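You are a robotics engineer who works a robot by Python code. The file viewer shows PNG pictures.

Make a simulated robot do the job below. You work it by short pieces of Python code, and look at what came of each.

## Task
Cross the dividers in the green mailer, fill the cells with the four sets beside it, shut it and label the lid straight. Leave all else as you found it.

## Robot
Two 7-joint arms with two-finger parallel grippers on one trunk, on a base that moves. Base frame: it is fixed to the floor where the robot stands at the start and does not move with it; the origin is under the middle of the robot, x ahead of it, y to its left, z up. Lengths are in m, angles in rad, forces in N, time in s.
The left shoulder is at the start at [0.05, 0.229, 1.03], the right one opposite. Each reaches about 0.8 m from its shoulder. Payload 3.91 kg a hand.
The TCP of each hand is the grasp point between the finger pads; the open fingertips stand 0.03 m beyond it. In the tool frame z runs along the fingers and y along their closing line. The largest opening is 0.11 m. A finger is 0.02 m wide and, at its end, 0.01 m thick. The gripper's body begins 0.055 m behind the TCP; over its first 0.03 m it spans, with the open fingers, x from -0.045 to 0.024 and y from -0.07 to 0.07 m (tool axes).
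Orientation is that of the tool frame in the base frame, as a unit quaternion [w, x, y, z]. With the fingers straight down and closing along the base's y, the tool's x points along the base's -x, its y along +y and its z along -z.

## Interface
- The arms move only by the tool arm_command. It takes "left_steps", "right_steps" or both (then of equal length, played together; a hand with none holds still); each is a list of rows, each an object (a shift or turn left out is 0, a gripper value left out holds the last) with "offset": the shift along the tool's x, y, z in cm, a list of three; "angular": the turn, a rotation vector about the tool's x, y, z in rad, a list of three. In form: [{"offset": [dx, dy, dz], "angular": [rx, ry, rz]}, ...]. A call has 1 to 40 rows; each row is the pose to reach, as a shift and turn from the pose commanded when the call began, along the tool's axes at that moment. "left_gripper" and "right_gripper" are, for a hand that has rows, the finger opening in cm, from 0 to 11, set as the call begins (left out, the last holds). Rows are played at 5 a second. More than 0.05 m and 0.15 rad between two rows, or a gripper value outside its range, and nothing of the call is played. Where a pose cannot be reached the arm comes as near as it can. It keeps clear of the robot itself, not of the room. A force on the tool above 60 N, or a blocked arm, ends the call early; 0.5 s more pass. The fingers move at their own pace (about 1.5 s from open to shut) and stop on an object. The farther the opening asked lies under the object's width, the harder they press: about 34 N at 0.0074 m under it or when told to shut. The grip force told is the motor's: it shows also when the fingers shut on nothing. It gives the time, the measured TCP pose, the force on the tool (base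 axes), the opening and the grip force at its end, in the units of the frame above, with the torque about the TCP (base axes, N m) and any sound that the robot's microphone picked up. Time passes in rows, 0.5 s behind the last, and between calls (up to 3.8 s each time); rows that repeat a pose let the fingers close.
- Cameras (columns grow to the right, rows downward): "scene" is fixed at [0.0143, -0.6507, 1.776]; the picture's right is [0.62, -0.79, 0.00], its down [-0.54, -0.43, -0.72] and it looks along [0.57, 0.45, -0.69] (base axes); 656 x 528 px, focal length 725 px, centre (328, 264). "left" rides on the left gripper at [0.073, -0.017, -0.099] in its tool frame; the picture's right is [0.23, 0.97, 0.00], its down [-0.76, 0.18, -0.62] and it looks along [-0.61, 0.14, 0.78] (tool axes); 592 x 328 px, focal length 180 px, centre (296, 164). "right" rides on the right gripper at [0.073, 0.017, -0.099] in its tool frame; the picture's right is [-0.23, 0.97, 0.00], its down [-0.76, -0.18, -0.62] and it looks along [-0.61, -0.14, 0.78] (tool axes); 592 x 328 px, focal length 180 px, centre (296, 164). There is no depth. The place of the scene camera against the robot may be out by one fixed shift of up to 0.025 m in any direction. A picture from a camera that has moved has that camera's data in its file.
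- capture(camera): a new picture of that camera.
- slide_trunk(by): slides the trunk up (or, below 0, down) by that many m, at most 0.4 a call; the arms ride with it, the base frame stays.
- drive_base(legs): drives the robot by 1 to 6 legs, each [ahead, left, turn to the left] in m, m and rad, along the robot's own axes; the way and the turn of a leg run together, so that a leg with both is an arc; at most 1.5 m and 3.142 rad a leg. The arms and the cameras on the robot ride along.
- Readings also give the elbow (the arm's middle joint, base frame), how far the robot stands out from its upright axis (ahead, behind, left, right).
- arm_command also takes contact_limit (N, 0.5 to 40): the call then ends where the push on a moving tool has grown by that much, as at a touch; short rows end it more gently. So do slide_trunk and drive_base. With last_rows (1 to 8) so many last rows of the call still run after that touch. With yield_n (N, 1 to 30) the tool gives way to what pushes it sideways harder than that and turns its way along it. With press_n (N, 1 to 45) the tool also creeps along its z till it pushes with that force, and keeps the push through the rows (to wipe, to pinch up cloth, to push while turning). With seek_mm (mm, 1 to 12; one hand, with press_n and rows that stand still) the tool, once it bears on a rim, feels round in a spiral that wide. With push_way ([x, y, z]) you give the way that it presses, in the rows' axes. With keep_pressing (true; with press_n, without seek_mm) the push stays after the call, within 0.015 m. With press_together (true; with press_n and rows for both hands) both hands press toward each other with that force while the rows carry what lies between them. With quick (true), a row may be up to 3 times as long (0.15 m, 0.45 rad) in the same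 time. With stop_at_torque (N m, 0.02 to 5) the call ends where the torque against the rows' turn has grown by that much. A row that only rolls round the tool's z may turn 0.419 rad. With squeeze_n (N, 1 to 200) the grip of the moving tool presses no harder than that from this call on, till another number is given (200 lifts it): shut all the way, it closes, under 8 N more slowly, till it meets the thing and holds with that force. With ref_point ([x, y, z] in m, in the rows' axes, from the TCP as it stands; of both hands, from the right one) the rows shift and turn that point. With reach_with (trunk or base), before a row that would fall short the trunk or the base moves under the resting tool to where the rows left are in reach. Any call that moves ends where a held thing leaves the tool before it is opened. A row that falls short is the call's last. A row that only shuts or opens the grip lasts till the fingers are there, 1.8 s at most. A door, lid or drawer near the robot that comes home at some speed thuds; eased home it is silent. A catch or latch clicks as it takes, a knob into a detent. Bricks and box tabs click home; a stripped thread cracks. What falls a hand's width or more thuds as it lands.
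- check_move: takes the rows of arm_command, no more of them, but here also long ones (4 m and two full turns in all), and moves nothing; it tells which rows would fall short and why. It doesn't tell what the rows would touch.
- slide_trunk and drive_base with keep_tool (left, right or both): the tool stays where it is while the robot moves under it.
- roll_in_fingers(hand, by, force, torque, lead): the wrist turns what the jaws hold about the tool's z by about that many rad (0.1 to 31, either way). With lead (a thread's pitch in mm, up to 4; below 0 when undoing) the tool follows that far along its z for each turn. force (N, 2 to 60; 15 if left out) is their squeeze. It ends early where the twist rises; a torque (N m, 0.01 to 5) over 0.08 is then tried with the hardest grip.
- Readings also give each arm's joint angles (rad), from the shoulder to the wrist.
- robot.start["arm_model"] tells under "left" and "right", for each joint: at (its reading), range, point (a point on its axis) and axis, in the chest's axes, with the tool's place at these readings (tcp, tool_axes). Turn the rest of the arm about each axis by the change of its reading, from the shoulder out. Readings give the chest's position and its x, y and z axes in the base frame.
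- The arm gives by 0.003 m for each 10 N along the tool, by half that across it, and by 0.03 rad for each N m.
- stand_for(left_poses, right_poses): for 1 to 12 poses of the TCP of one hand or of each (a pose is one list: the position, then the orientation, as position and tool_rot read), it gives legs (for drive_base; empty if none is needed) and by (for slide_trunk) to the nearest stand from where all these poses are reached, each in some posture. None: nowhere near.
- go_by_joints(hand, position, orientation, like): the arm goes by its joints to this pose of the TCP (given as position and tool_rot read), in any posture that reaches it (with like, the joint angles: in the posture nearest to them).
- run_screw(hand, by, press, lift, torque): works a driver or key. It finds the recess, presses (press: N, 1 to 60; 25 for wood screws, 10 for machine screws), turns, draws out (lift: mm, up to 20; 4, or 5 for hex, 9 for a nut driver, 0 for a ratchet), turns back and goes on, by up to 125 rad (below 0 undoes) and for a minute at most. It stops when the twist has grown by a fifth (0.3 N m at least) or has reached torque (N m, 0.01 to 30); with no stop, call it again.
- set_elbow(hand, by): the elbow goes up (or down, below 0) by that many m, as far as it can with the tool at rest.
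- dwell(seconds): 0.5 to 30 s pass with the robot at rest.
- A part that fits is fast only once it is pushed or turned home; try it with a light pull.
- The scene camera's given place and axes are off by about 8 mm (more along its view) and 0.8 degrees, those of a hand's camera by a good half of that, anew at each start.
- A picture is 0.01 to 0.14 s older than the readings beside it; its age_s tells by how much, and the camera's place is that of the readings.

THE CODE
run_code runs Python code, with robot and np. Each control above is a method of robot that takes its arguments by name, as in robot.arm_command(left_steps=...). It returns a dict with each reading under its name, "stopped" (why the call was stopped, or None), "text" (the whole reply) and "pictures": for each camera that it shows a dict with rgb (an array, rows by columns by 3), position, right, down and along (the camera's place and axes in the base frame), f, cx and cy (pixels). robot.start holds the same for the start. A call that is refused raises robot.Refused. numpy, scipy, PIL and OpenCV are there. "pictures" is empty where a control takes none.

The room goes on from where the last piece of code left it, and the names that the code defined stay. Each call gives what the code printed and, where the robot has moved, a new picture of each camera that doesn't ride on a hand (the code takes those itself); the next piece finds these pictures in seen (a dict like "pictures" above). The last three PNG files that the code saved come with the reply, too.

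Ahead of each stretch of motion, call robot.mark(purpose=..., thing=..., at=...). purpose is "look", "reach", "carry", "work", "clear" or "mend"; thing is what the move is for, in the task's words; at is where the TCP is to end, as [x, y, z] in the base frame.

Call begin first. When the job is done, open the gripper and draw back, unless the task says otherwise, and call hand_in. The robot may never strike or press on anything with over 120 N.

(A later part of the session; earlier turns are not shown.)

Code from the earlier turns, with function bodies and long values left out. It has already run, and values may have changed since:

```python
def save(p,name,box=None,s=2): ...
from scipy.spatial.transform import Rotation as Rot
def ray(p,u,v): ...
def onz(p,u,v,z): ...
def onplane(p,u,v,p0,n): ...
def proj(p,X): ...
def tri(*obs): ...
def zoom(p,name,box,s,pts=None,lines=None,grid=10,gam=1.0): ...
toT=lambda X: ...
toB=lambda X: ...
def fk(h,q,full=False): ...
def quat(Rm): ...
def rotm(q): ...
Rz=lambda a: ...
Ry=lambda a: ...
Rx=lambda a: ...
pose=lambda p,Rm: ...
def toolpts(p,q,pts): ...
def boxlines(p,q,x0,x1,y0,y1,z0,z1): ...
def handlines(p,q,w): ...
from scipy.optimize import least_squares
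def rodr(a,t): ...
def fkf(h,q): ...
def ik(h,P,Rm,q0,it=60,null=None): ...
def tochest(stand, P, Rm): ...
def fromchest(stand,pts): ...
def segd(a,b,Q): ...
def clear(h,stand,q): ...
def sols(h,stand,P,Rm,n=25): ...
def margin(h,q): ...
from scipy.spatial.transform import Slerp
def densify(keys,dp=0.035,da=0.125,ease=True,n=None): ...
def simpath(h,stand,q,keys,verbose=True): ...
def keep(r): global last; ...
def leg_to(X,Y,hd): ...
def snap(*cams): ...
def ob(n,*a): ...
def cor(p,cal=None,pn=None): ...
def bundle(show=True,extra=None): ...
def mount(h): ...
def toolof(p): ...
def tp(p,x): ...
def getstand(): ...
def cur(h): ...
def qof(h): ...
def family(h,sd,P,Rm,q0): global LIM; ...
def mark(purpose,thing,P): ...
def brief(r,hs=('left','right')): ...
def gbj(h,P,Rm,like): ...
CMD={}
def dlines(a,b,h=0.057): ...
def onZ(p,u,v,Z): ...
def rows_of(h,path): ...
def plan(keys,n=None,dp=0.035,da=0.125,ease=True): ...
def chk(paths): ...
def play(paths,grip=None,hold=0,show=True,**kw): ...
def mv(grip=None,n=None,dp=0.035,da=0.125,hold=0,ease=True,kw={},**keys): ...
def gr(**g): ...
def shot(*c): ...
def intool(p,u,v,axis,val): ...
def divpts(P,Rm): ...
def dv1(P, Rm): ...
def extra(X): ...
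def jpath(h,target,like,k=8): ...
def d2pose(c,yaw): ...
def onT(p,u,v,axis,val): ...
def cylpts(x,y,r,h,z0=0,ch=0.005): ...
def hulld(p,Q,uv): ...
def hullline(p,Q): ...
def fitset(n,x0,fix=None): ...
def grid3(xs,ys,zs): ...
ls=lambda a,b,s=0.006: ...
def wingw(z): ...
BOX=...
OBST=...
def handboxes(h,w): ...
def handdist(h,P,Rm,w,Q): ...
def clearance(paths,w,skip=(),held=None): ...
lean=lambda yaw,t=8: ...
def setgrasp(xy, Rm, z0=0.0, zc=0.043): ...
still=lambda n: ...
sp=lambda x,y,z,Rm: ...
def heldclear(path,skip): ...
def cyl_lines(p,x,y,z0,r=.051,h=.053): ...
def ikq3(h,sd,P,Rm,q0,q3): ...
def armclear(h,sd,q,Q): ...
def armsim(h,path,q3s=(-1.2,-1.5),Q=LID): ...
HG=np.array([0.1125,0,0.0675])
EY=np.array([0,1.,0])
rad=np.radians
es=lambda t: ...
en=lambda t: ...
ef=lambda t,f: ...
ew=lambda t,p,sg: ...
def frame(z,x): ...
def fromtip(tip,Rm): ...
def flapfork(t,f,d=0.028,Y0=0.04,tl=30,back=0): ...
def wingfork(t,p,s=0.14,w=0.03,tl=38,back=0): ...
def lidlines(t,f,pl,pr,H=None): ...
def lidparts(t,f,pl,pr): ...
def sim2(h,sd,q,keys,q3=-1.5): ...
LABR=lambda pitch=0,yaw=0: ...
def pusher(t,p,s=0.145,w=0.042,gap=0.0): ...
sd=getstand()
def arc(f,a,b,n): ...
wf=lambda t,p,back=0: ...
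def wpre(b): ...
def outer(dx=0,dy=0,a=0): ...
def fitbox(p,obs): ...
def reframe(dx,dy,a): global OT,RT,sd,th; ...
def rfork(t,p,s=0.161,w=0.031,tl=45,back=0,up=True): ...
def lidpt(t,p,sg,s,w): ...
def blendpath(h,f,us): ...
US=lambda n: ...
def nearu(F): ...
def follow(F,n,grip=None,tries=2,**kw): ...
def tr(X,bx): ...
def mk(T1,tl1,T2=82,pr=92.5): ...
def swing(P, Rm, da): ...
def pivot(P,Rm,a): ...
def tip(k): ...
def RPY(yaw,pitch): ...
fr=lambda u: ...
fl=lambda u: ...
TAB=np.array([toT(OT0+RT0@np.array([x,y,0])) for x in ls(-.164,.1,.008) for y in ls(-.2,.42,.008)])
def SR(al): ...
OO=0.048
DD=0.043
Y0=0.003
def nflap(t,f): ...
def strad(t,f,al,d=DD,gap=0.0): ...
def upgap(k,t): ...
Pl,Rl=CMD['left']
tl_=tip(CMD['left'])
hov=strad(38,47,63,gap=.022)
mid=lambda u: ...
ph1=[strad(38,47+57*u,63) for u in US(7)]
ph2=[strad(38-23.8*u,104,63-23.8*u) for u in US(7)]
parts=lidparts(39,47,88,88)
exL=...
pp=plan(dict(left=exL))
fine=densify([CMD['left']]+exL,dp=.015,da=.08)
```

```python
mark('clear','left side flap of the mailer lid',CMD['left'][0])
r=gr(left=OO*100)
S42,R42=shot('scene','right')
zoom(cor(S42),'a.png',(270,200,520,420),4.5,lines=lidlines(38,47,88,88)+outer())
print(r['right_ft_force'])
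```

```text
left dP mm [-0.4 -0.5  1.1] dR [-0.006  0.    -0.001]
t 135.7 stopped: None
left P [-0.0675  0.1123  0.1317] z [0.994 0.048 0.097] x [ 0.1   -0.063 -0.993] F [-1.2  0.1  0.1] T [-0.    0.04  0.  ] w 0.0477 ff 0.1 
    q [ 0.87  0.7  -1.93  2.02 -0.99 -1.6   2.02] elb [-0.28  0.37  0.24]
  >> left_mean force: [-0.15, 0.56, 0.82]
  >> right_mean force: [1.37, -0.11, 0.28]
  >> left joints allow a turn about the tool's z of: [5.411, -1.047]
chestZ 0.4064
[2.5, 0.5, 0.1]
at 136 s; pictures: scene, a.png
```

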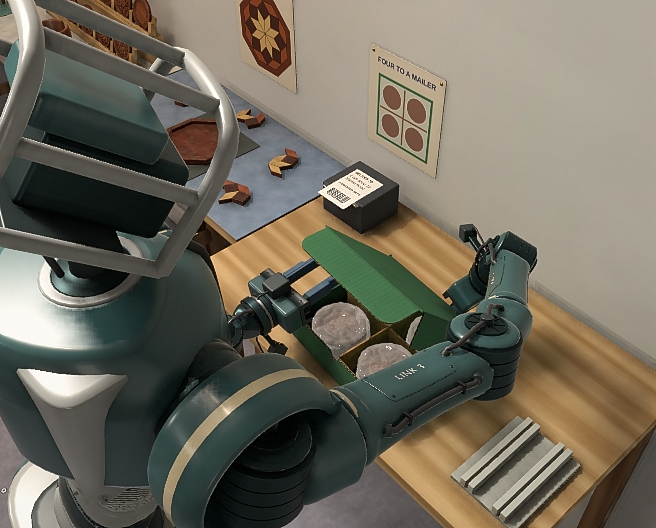

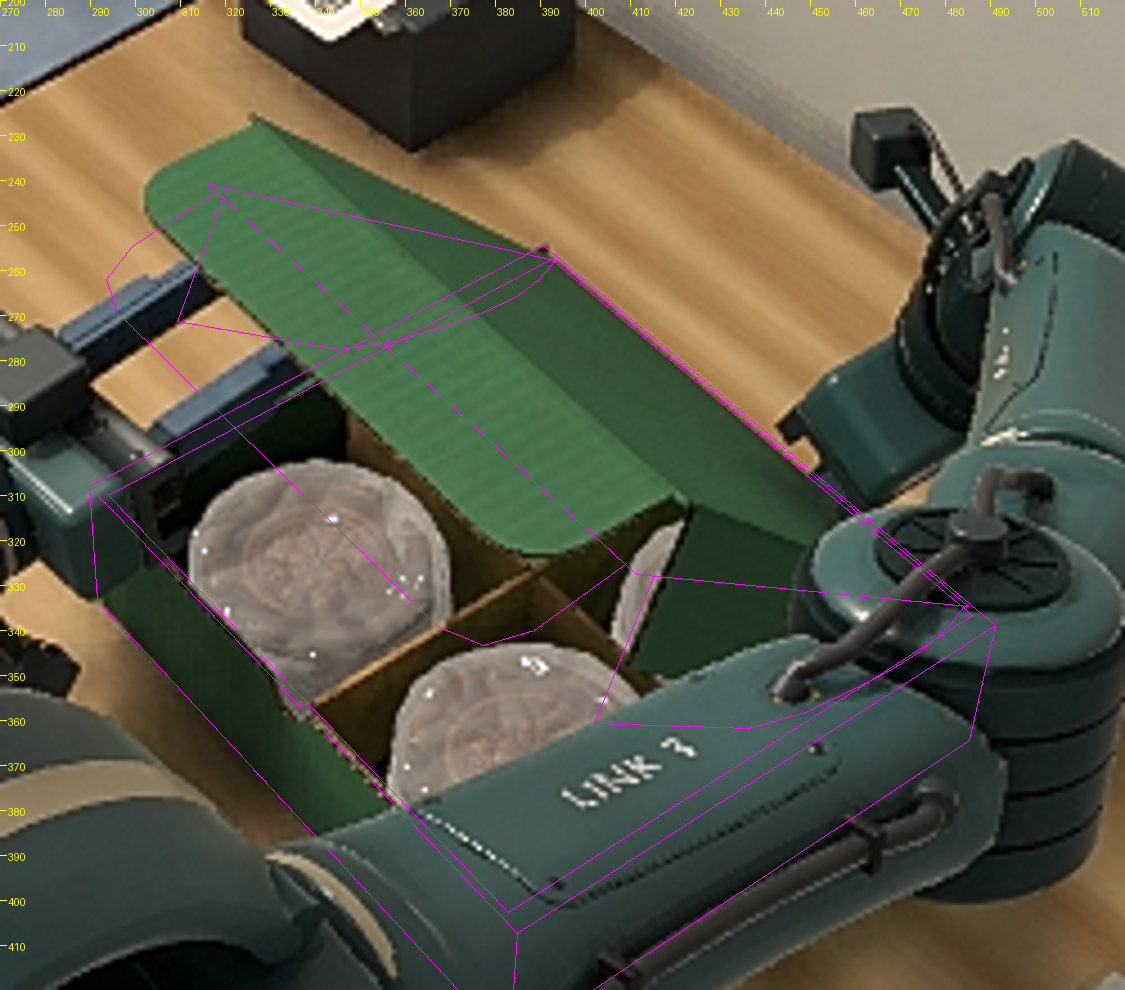

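```python
S43,R43,L43=shot('scene','right','left')
f=lambda x:np.concatenate([proj(cor(S43),toB(lidpt(x[0],0,1,.222,0)))-(327.5,226),proj(cor(S43),toB(lidpt(x[0],0,-1,.222,0)))-(423,311.5)])
o=least_squares(f,[46]); print(o.x,o.fun.round(1)); tn=o.x[0]
zoom(cor(S43),'a.png',(280,210,470,390),6,lines=lidlines(tn,47,87,87)+outer())
zoom(cor(R43),'b.png',(150,0,400,260),4,lines=outer(),gam=.7)
zoom(cor(L43),'c.png',(0,0,592,328),2,gam=.6,lines=outer()[:3])
```

```text
[45.704] [-1.5 -0.3  0.2 -0.5]
at 136 s; pictures: a.png, b.png, c.png
```

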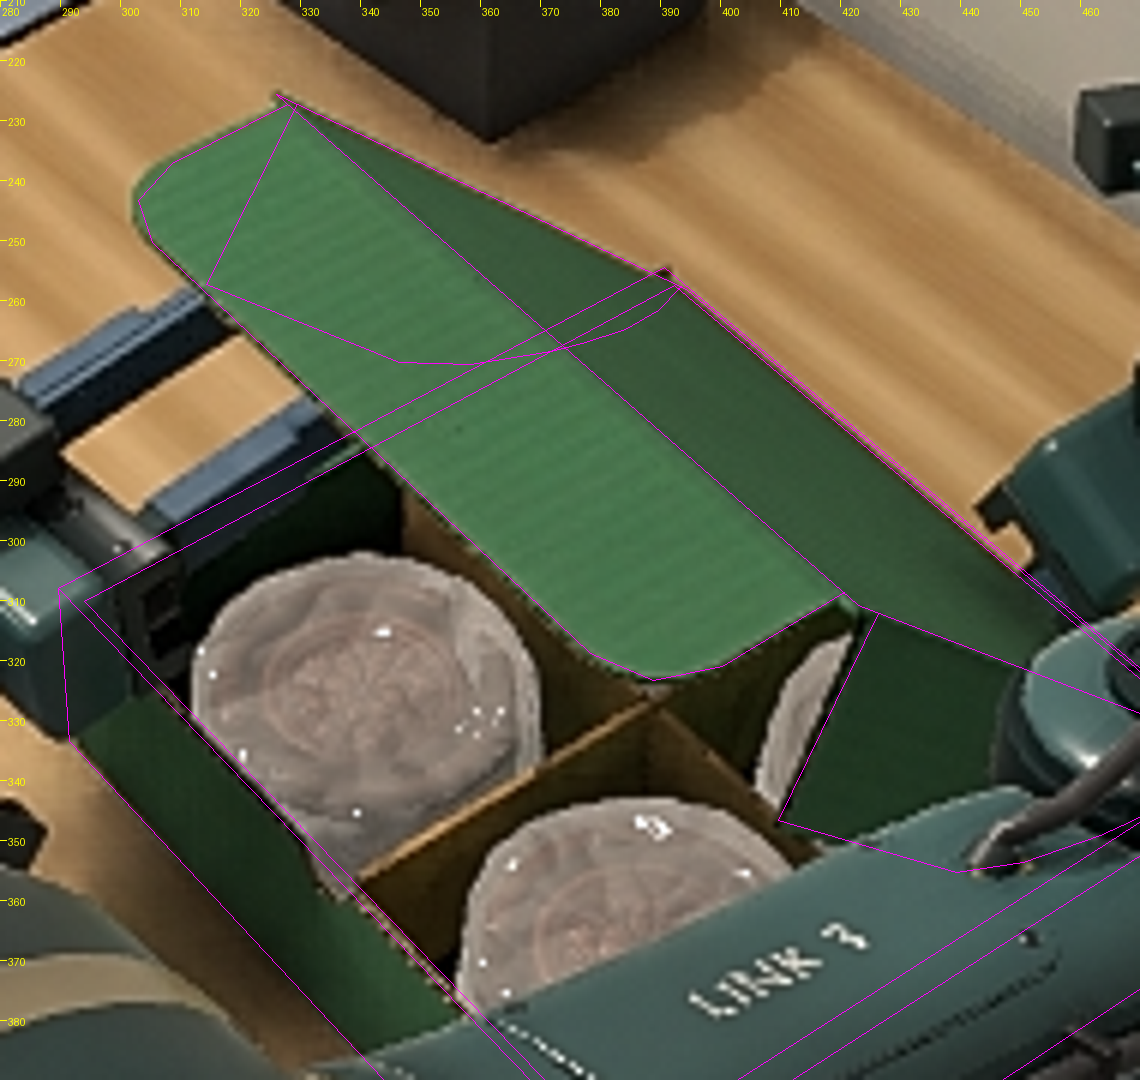

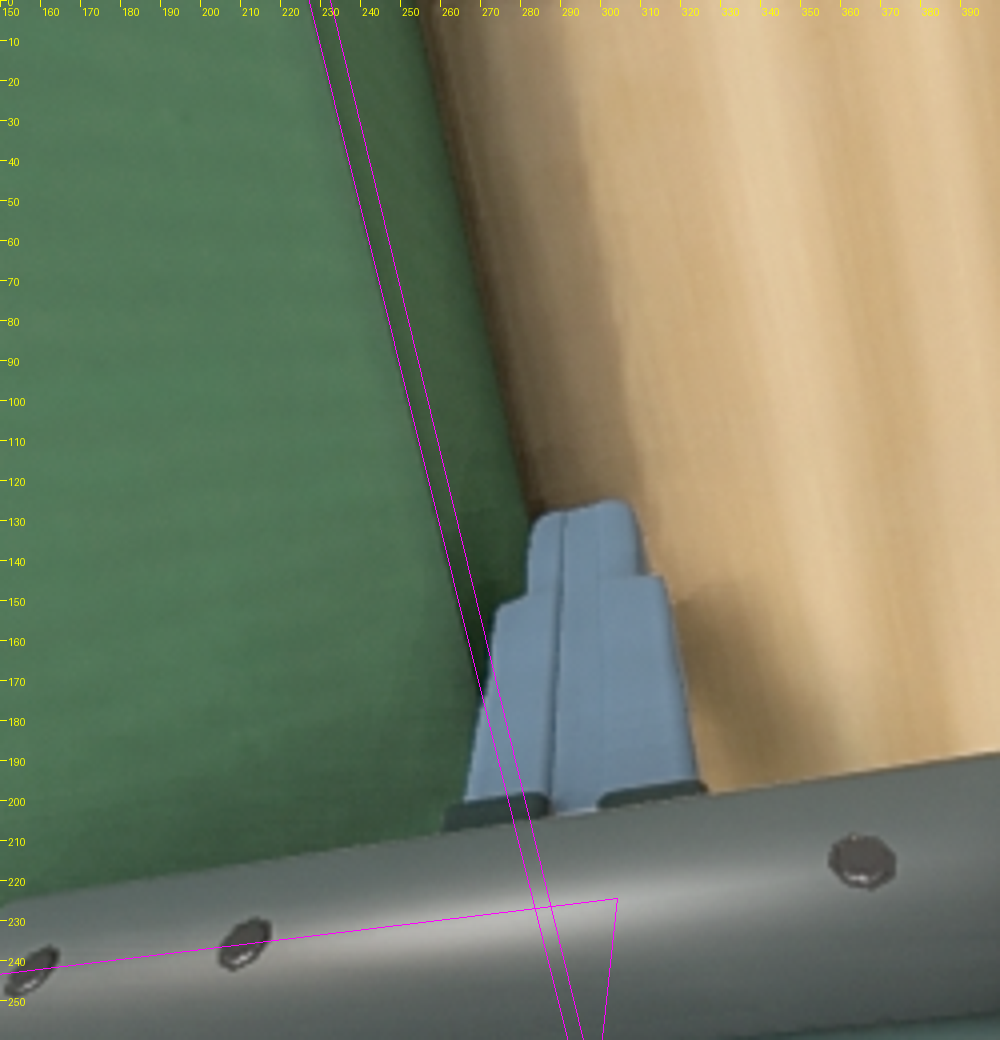

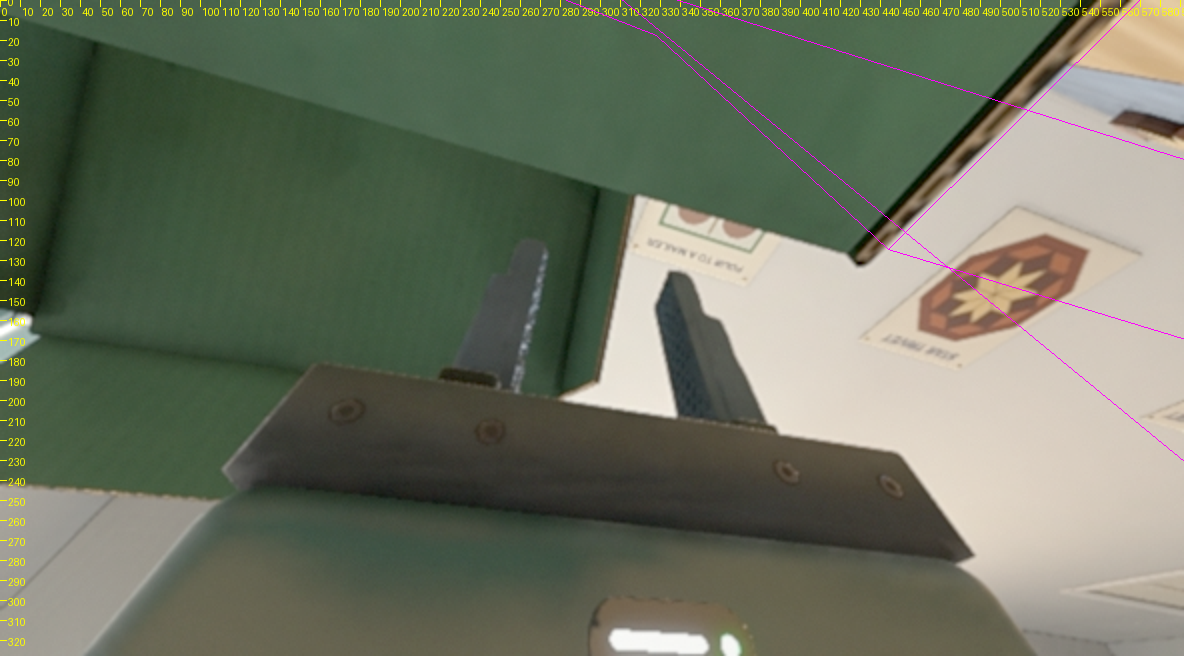

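```python
hov=strad(tn,47,68,gap=.014)
exL=[fromtip([-.064,.120,.130],Ry(7)@Rl),fromtip([-.066,.172,.138],mid(.18)),fromtip([-.035,.188,.205],mid(.53)),fromtip([-.045,.130,.268],mid(.85)),fromtip([-.062,.04,.268],mid(1)),hov]
pp=plan(dict(left=exL))
c=chk(pp)
parts=lidparts(tn,47,86,88); parts['box']=BOX; parts['table']=TAB; parts.pop('wr')
fine=densify([CMD['left']]+exL,dp=.015,da=.08)
mn={}
for k,Q in parts.items(): d=[round(1000*float(handdist('left',P,Rm,OO,Q))) for P,Rm in fine]; print(k,d); mn[k]=min(d)
print(len(pp['left']),tip(hov))
if 'every row' in c['text'] and min(mn.values())>=9:
    mark('reach','tuck flap of the mailer lid',hov[0])
    r=play(pp)
    L44,S44=shot('left','scene')
    zoom(cor(S44),'a.png',(250,130,520,420),3.5,lines=lidlines(tn,47,87,87)+outer())
    zoom(cor(L44),'b.png',(0,0,592,328),2,lines=lidlines(tn,47,87,87)+outer())
```

```text
check 20 rows: every row is in reach
panel [60, 72, 75, 76, 78, 81, 82, 80, 76, 70, 65, 59, 55, 51, 50, 48, 44, 38, 34, 32, 33, 36, 38, 39, 41, 44, 47, 50, 51, 50, 45, 39, 36]
flap [65, 71, 71, 76, 82, 86, 85, 83, 79, 73, 67, 62, 57, 54, 52, 49, 45, 40, 33, 29, 27, 27, 28, 26, 25, 26, 28, 29, 29, 29, 24, 18, 16]
wl [19, 28, 27, 19, 20, 25, 27, 27, 27, 27, 29, 32, 34, 37, 39, 40, 39, 39, 39, 40, 43, 46, 48, 49, 51, 56, 65, 73, 84, 94, 103, 110, 113]
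box [39, 52, 54, 54, 53, 55, 58, 62, 68, 76, 85, 94, 103, 112, 121, 129, 138, 147, 156, 165, 173, 179, 182, 183, 184, 186, 188, 188, 189, 188, 183, 177, 175]
table [21, 32, 37, 40, 44, 47, 54, 64, 75, 89, 105, 122, 140, 159, 177, 188, 198, 209, 220, 230, 239, 245, 249, 250, 251, 252, 253, 254, 255, 254, 249, 243, 241]
20 [-0.0637  0.003   0.2536]
left dP mm [-0.9 -1.   1.9] dR [0.002 0.001 0.001]
t 140.1 stopped: None
left P [-0.0759  0.002   0.2833] z [ 0.374  0.002 -0.927] x [-0.001  1.     0.002] F [-0.5  0.2  0.3] T [-0.04 -0.01  0.01] w 0.0477 ff 0.0 
    q [ 2.13  0.34 -1.94  2.04  1.58 -1.19  0.01] elb [-0.21  0.28  0.56]
  >> left joints allow a turn about the tool's z of: [2.967, -2.967]
chestZ 0.4047
at 140 s; pictures: scene, a.png, b.png
```

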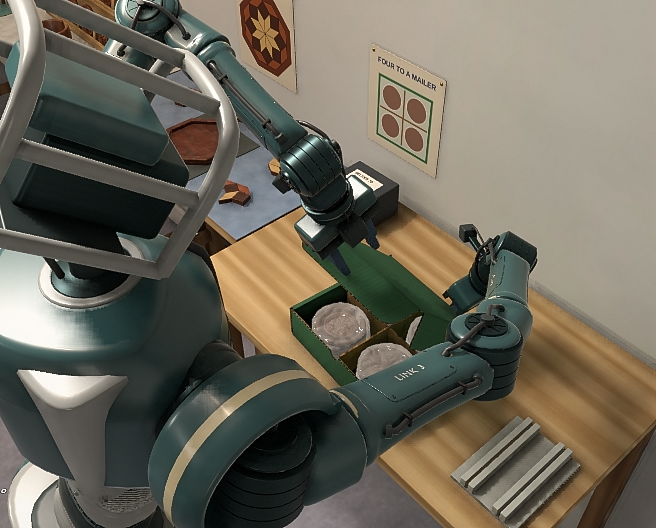

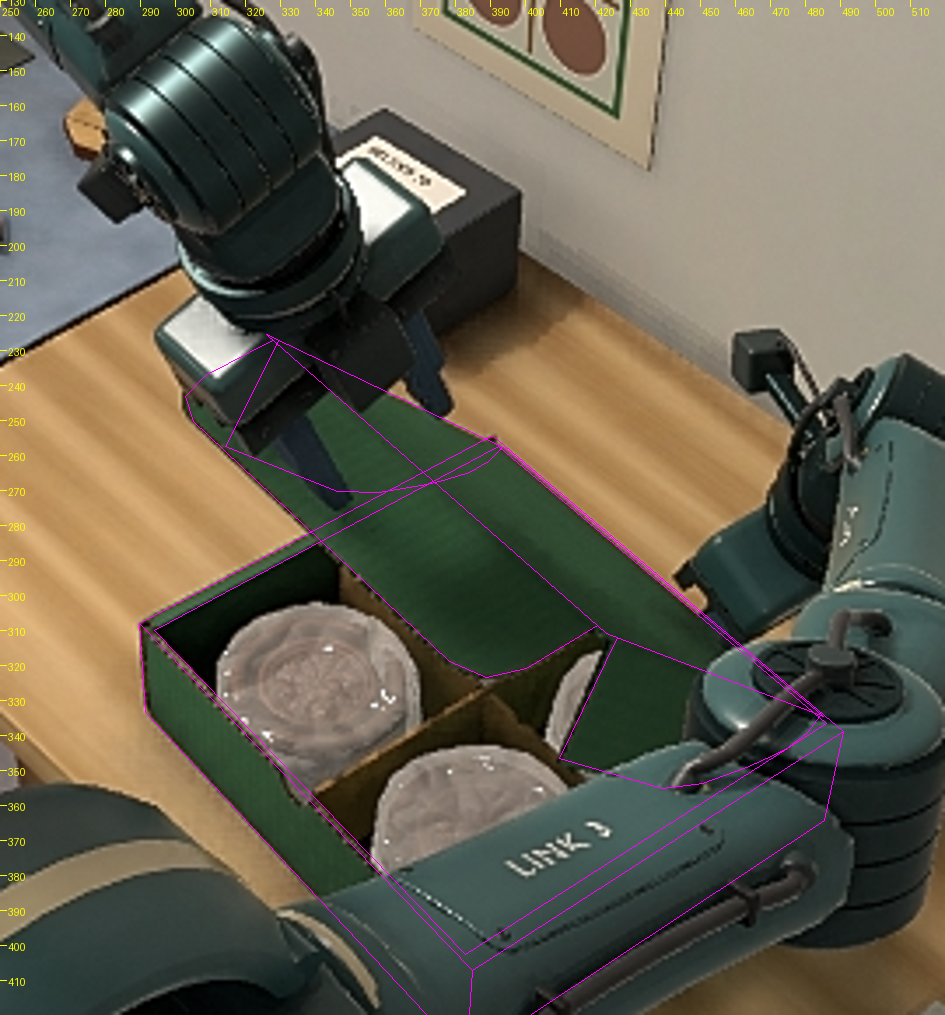

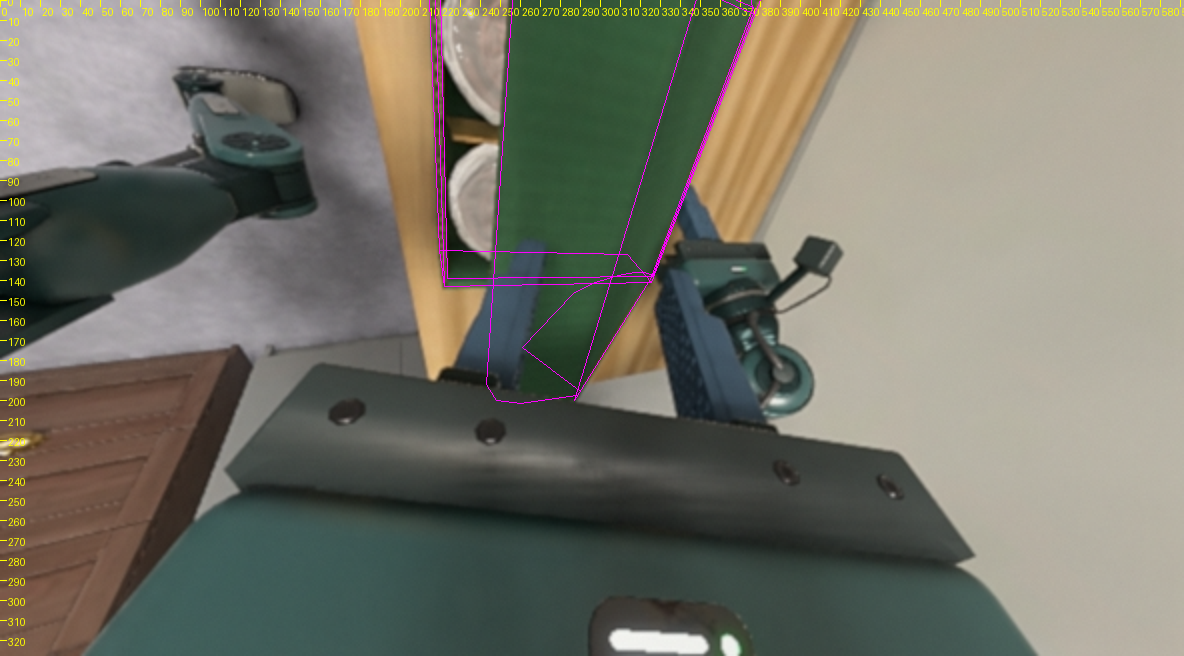

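```python
TA=35
f1=lambda u:strad(tn+(TA-tn)*u,47+(104-47)*u,68+(TA+25-68)*u)
pp=dict(left=[strad(tn,47,68,gap=.005),strad(tn,47,68,gap=-.001)]+[f1(u) for u in np.linspace(0,1,8)[1:]])
print([upgap(f1(u),tn+(TA-tn)*u) for u in np.linspace(0,1,8)])
c=chk(pp)
if 'every row' in c['text']:
    mark('work','tuck flap of the mailer lid',pp['left'][-1][0])
    r=play(pp,contact_limit=12)
    L45,S45,R45=shot('left','scene','right')
    zoom(cor(S45),'a.png',(250,160,520,420),4,lines=lidlines(TA,104,88,88)+outer())
    zoom(cor(L45),'b.png',(100,0,460,220),3,lines=lidlines(TA,104,88,88)+outer())
    print(r['right_ft_force'])
```

```text
[(np.float64(15.0), np.float64(-14.9)), (np.float64(9.6), np.float64(-9.1)), (np.float64(5.2), np.float64(-2.5)), (np.float64(2.3), np.float64(4.0)), (np.float64(0.4), np.float64(10.1)), (np.float64(-0.6), np.float64(16.5)), (np.float64(-0.8), np.float64(22.9)), (np.float64(-0.1), np.float64(29.2))]
check 9 rows: every row is in reach
left dP mm [-1.4 -1.2  1. ] dR [-0.005  0.006  0.002]
t 144.1 stopped: None
left P [-0.0817  0.0018  0.1942] z [ 0.495 -0.003 -0.869] x [-0.002  1.    -0.005] F [-3.4 -0.   3. ] T [-0.01  0.12 -0.01] w 0.0479 ff 1.0 
    q [ 1.98  0.26 -2.1   2.15  1.13 -1.13  0.36] elb [-0.18  0.26  0.51]
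  >> left joints allow a turn about the tool's z of: [3.84, -3.491]
chestZ 0.405
[-0.7, -0.6, -0.7]
at 144 s; pictures: scene, a.png, b.png
```

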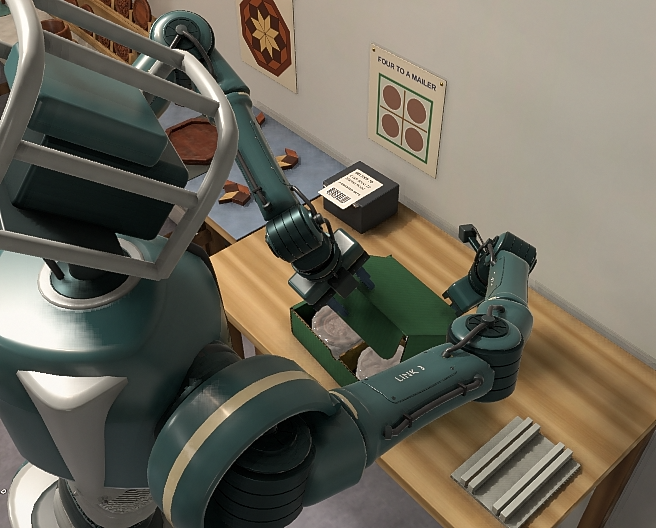

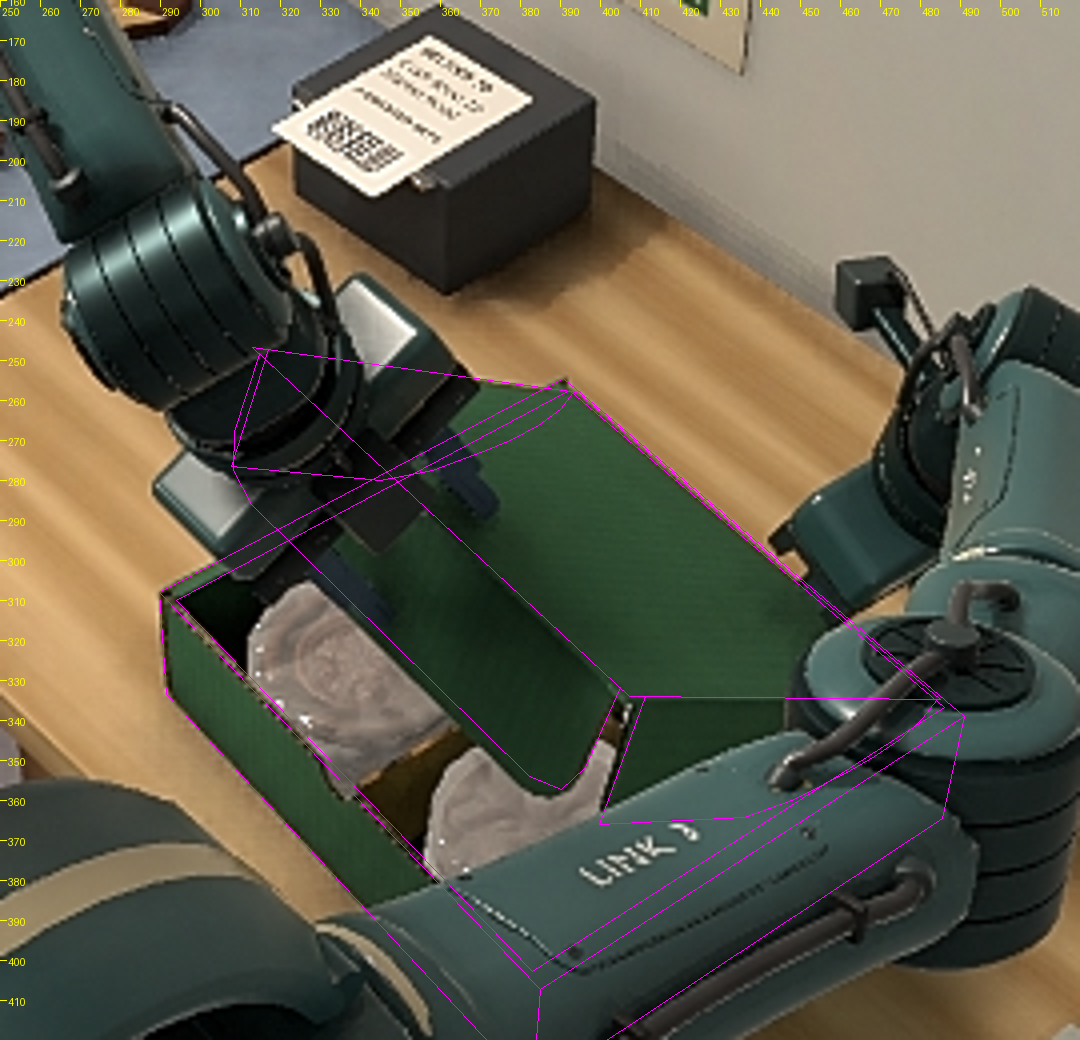

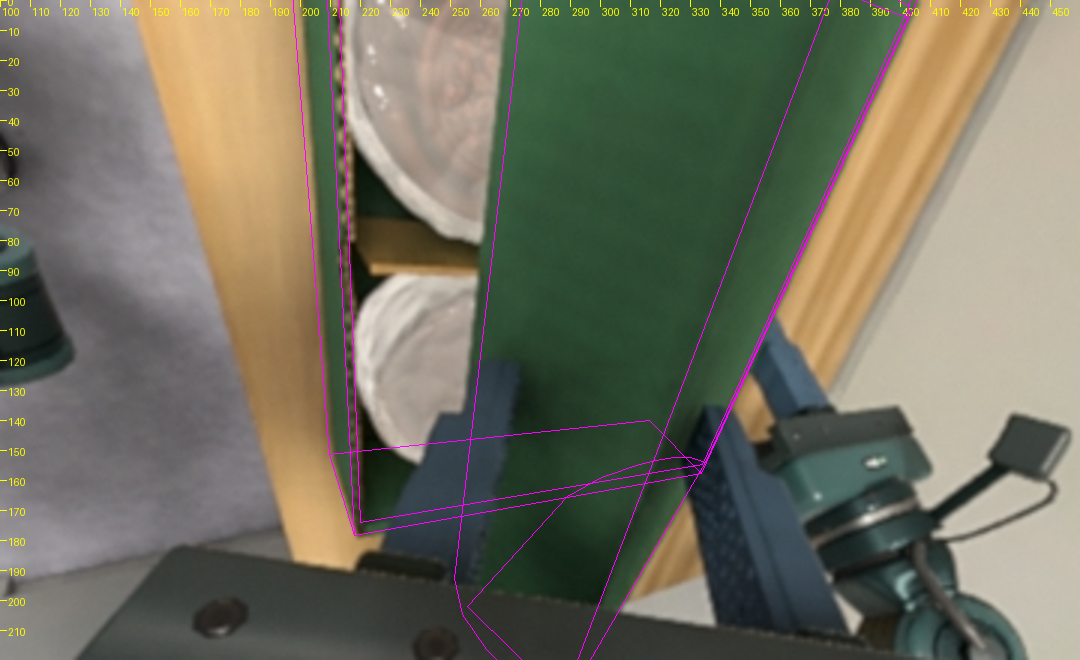

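```python
f2=lambda t:strad(t,104.5,t+25)
pp=dict(left=arc(f2,TA,17.5,6))
c=chk(pp)
if 'every row' in c['text']:
    mark('work','lid of the mailer',pp['left'][-1][0])
    r=play(pp,contact_limit=10)
    L46,S46,R46=shot('left','scene','right')
    zoom(cor(S46),'a.png',(250,220,500,420),4.5,lines=lidlines(17.5,104,88,88)+outer())
    zoom(L46,'b.png',(180,0,380,220),5,gam=.65)
    zoom(cor(L46),'c.png',(180,0,380,220),5,gam=.65,lines=lidlines(17.5,104,88,88)[:2]+outer())
    print(r['right_ft_force'])
```

```text
check 6 rows: every row is in reach
left dP mm [-1.3 -0.9  2.8] dR [-0.001  0.004 -0.004]
t 147.4 stopped: None
left P [-0.1102  0.0021  0.1322] z [ 0.734 -0.004 -0.679] x [ 0.004  1.    -0.001] F [-1.6  0.2  2.3] T [-0.01  0.04  0.  ] w 0.0483 ff 1.4 
    q [ 1.77  0.08 -2.3   2.25  0.56 -1.44  0.83] elb [-0.15  0.21  0.45]
  >> left joints allow a turn about the tool's z of: [4.363, -3.84]
chestZ 0.4053
[-0.8, -0.1, 1.4]
at 147 s; pictures: scene, a.png, b.png, c.png
```

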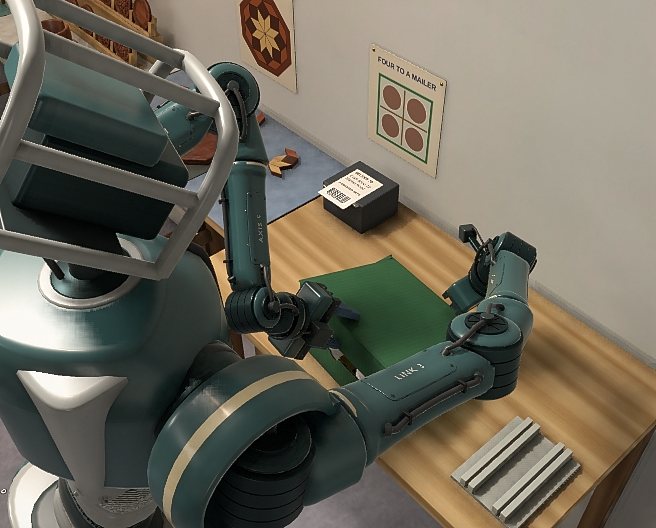

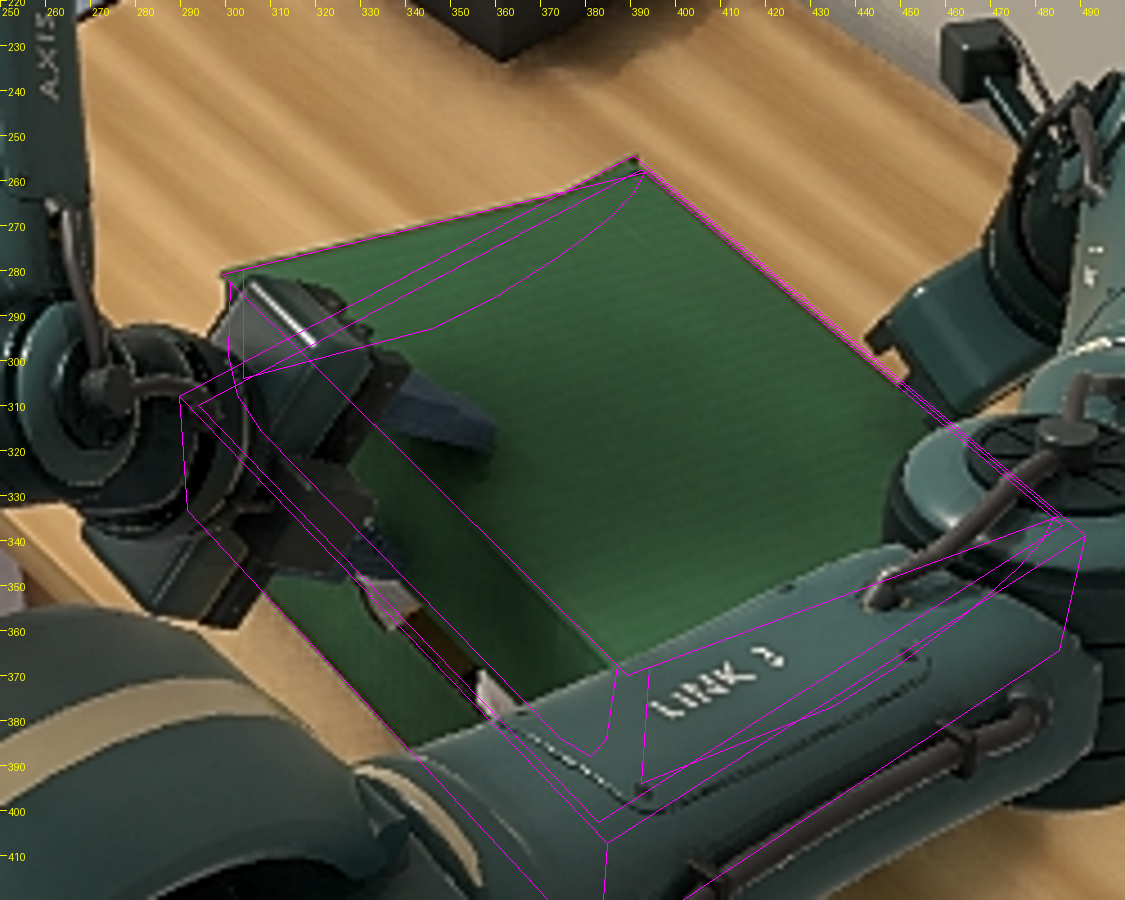

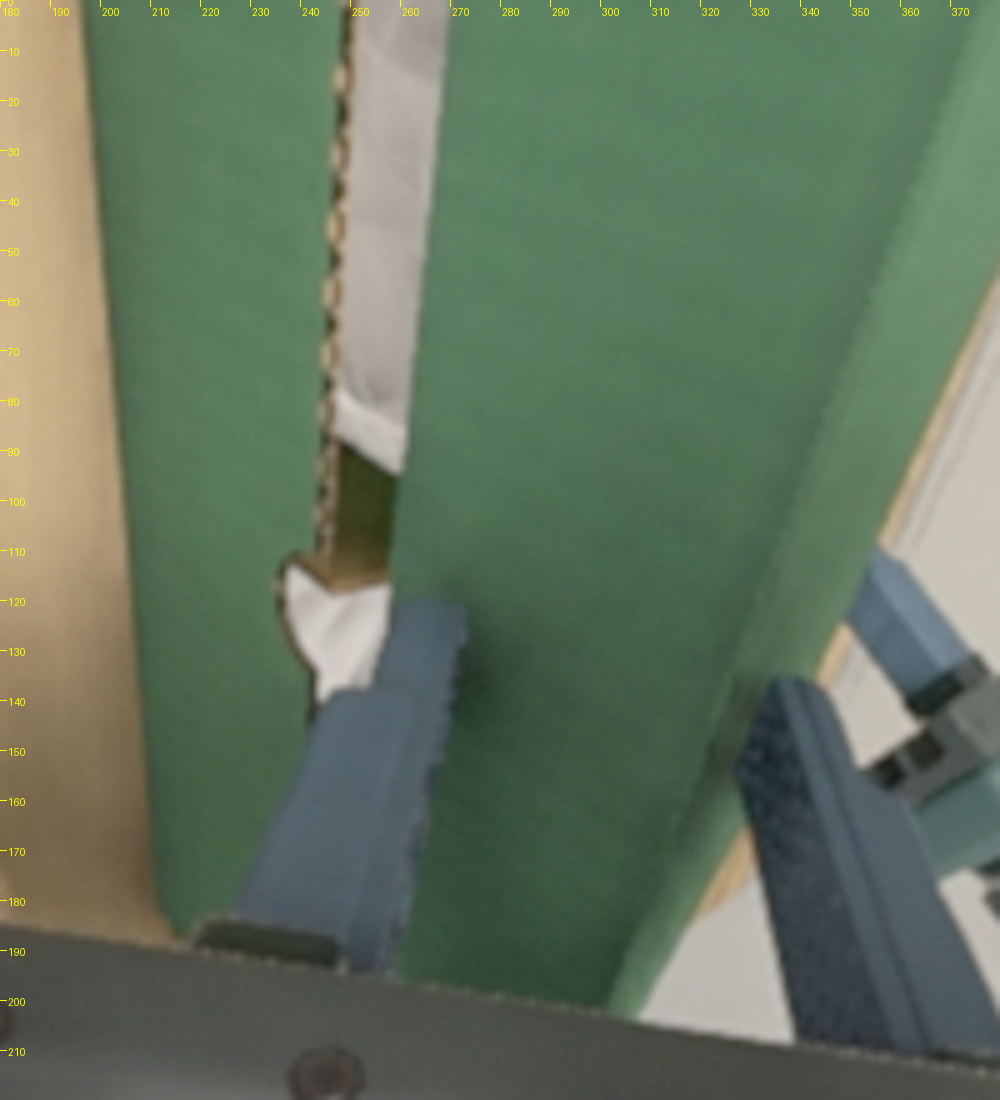

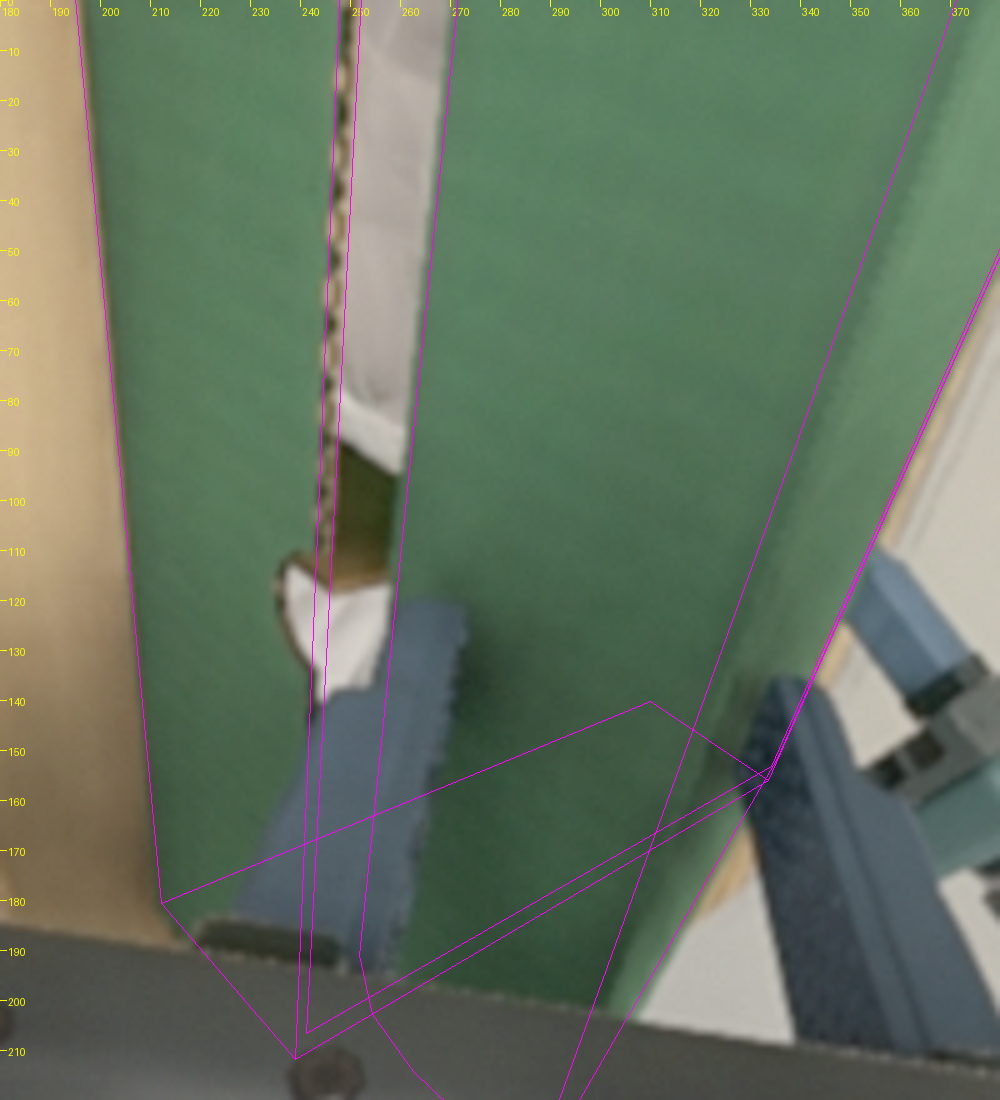

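```python
k14=f2(13.9); U=tip(k14)+OO/2*k14[1][:,1]; SU=(U-HG)@es(13.9); HU=(U-HG)@-en(13.9); print(SU,HU)
def top(t,al,s=SU,h=HU,Y=Y0):
    Rm=SR(al); return fromtip(HG+s*es(t)-h*en(t)+Y*EY-OO/2*Rm[:,1],Rm)
pp=dict(left=[f2(15.5),f2(13.9),top(13.7,45),top(13.3,51),top(12,57),top(9.5,61),top(6.5,62),top(3.5,62),top(1.2,62),top(-0.3,62)])
for P,Rm in pp['left']:
    T_=P+.03*Rm[:,2]; print((T_-OO/2*Rm[:,1]).round(4),(T_-(OO/2+.0105)*Rm[:,1]).round(4),round(1000*handdist('left',P,Rm,OO,BOX),1))
c=chk(pp)
if 'every row' in c['text']:
    mark('work','lid of the mailer',pp['left'][-1][0])
    r=play(pp,contact_limit=8)
    L47,S47,R47=shot('left','scene','right')
    zoom(cor(S47),'a.png',(250,220,500,420),4.5)
    zoom(L47,'b.png',(180,0,420,220),4.5,gam=.65)
    zoom(R47,'c.png',(0,0,400,260),3,gam=.65)
    print(r['text'])
```

```text
0.19240020472267264 0.001496855235418905
[-0.1037  0.003   0.0839] [-0.1105  0.003   0.0759] 9.1
[-0.104   0.003   0.0778] [-0.1106  0.003   0.0696] 3.2
[-0.108   0.003   0.0806] [-0.1154  0.003   0.0732] 6.8
[-0.1117  0.003   0.083 ] [-0.1199  0.003   0.0764] 11.9
[-0.1156  0.003   0.0828] [-0.1244  0.003   0.0771] 15.0
[-0.119   0.003   0.0775] [-0.1282  0.003   0.0724] 12.3
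[-0.1209  0.003   0.0682] [-0.1301  0.003   0.0633] 8.5
[-0.1218  0.003   0.0582] [-0.1311  0.003   0.0533] 9.6
[-0.1222  0.003   0.0505] [-0.1315  0.003   0.0456] 11.1
[-0.1223  0.003   0.0455] [-0.1316  0.003   0.0405] 9.8
check 10 rows: every row is in reach
left dP mm [-2.1 -1.   1. ] dR [-0.    -0.006  0.003]
t 150.4 stopped: None
left P [-0.1173  0.002   0.0842] z [ 0.475  0.001 -0.88 ] x [-0.003  1.    -0.   ] F [-1.1 -2.3  1.6] T [-0.04 -0.05 -0.09] w 0.0478 ff 0.2 
    q [ 1.73  0.14 -2.28  2.11  0.81 -1.14  0.61] elb [-0.15  0.23  0.44]
  >> left joints allow a turn about the tool's z of: [4.014, -3.84]
chestZ 0.4038
t: 150.4
left_position: [0.6229, -0.1811, 0.8642]
left_tool_rot: [0.195, 0.772, 0.587, 0.148]
left_ft_force: [-1.7, -1.9, 1.6]
left_torque: [-0.05, -0.04, -0.09]
left_gripper_width: 0.0478
left_finger_force: 0.2
left_joint angles: [1.731, 0.141, -2.281, 2.114, 0.813, -1.136, 0.609]
left_elbow: [0.6538, 0.0465, 1.2209]
right_position: [0.8502, -0.2897, 0.8447]
right_tool_rot: [-0.132, 0.778, 0.59, 0.171]
right_ft_force: [-0.3, 0.2, 1.2]
right_torque: [-0.01, -0.01, 0.01]
right_gripper_width: 0.0
right_finger_force: 26.7
right_joint angles: [1.351, 0.134, -1.791, 0.679, -1.108, 1.011, -1.093]
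right_elbow: [0.5576, -0.4528, 1.1107]
left joints allow a turn about the tool's z of: [4.014, -3.84]
trunk travel left (down, up): [-0.404, 0.099]
robot x, y, heading: [0.2557, -0.145, -0.18]
stands out: [0.666, 0.295, 0.327, 0.319]
chest position: [0.2563, -0.145, 1.1838]
chest axes: [[0.9844, -0.1761, 0.0002], [0.1761, 0.9844, 0.0001], [-0.0003, -0.0001, 1.0]]
at 150 s; pictures: scene, a.png, b.png, c.png
```

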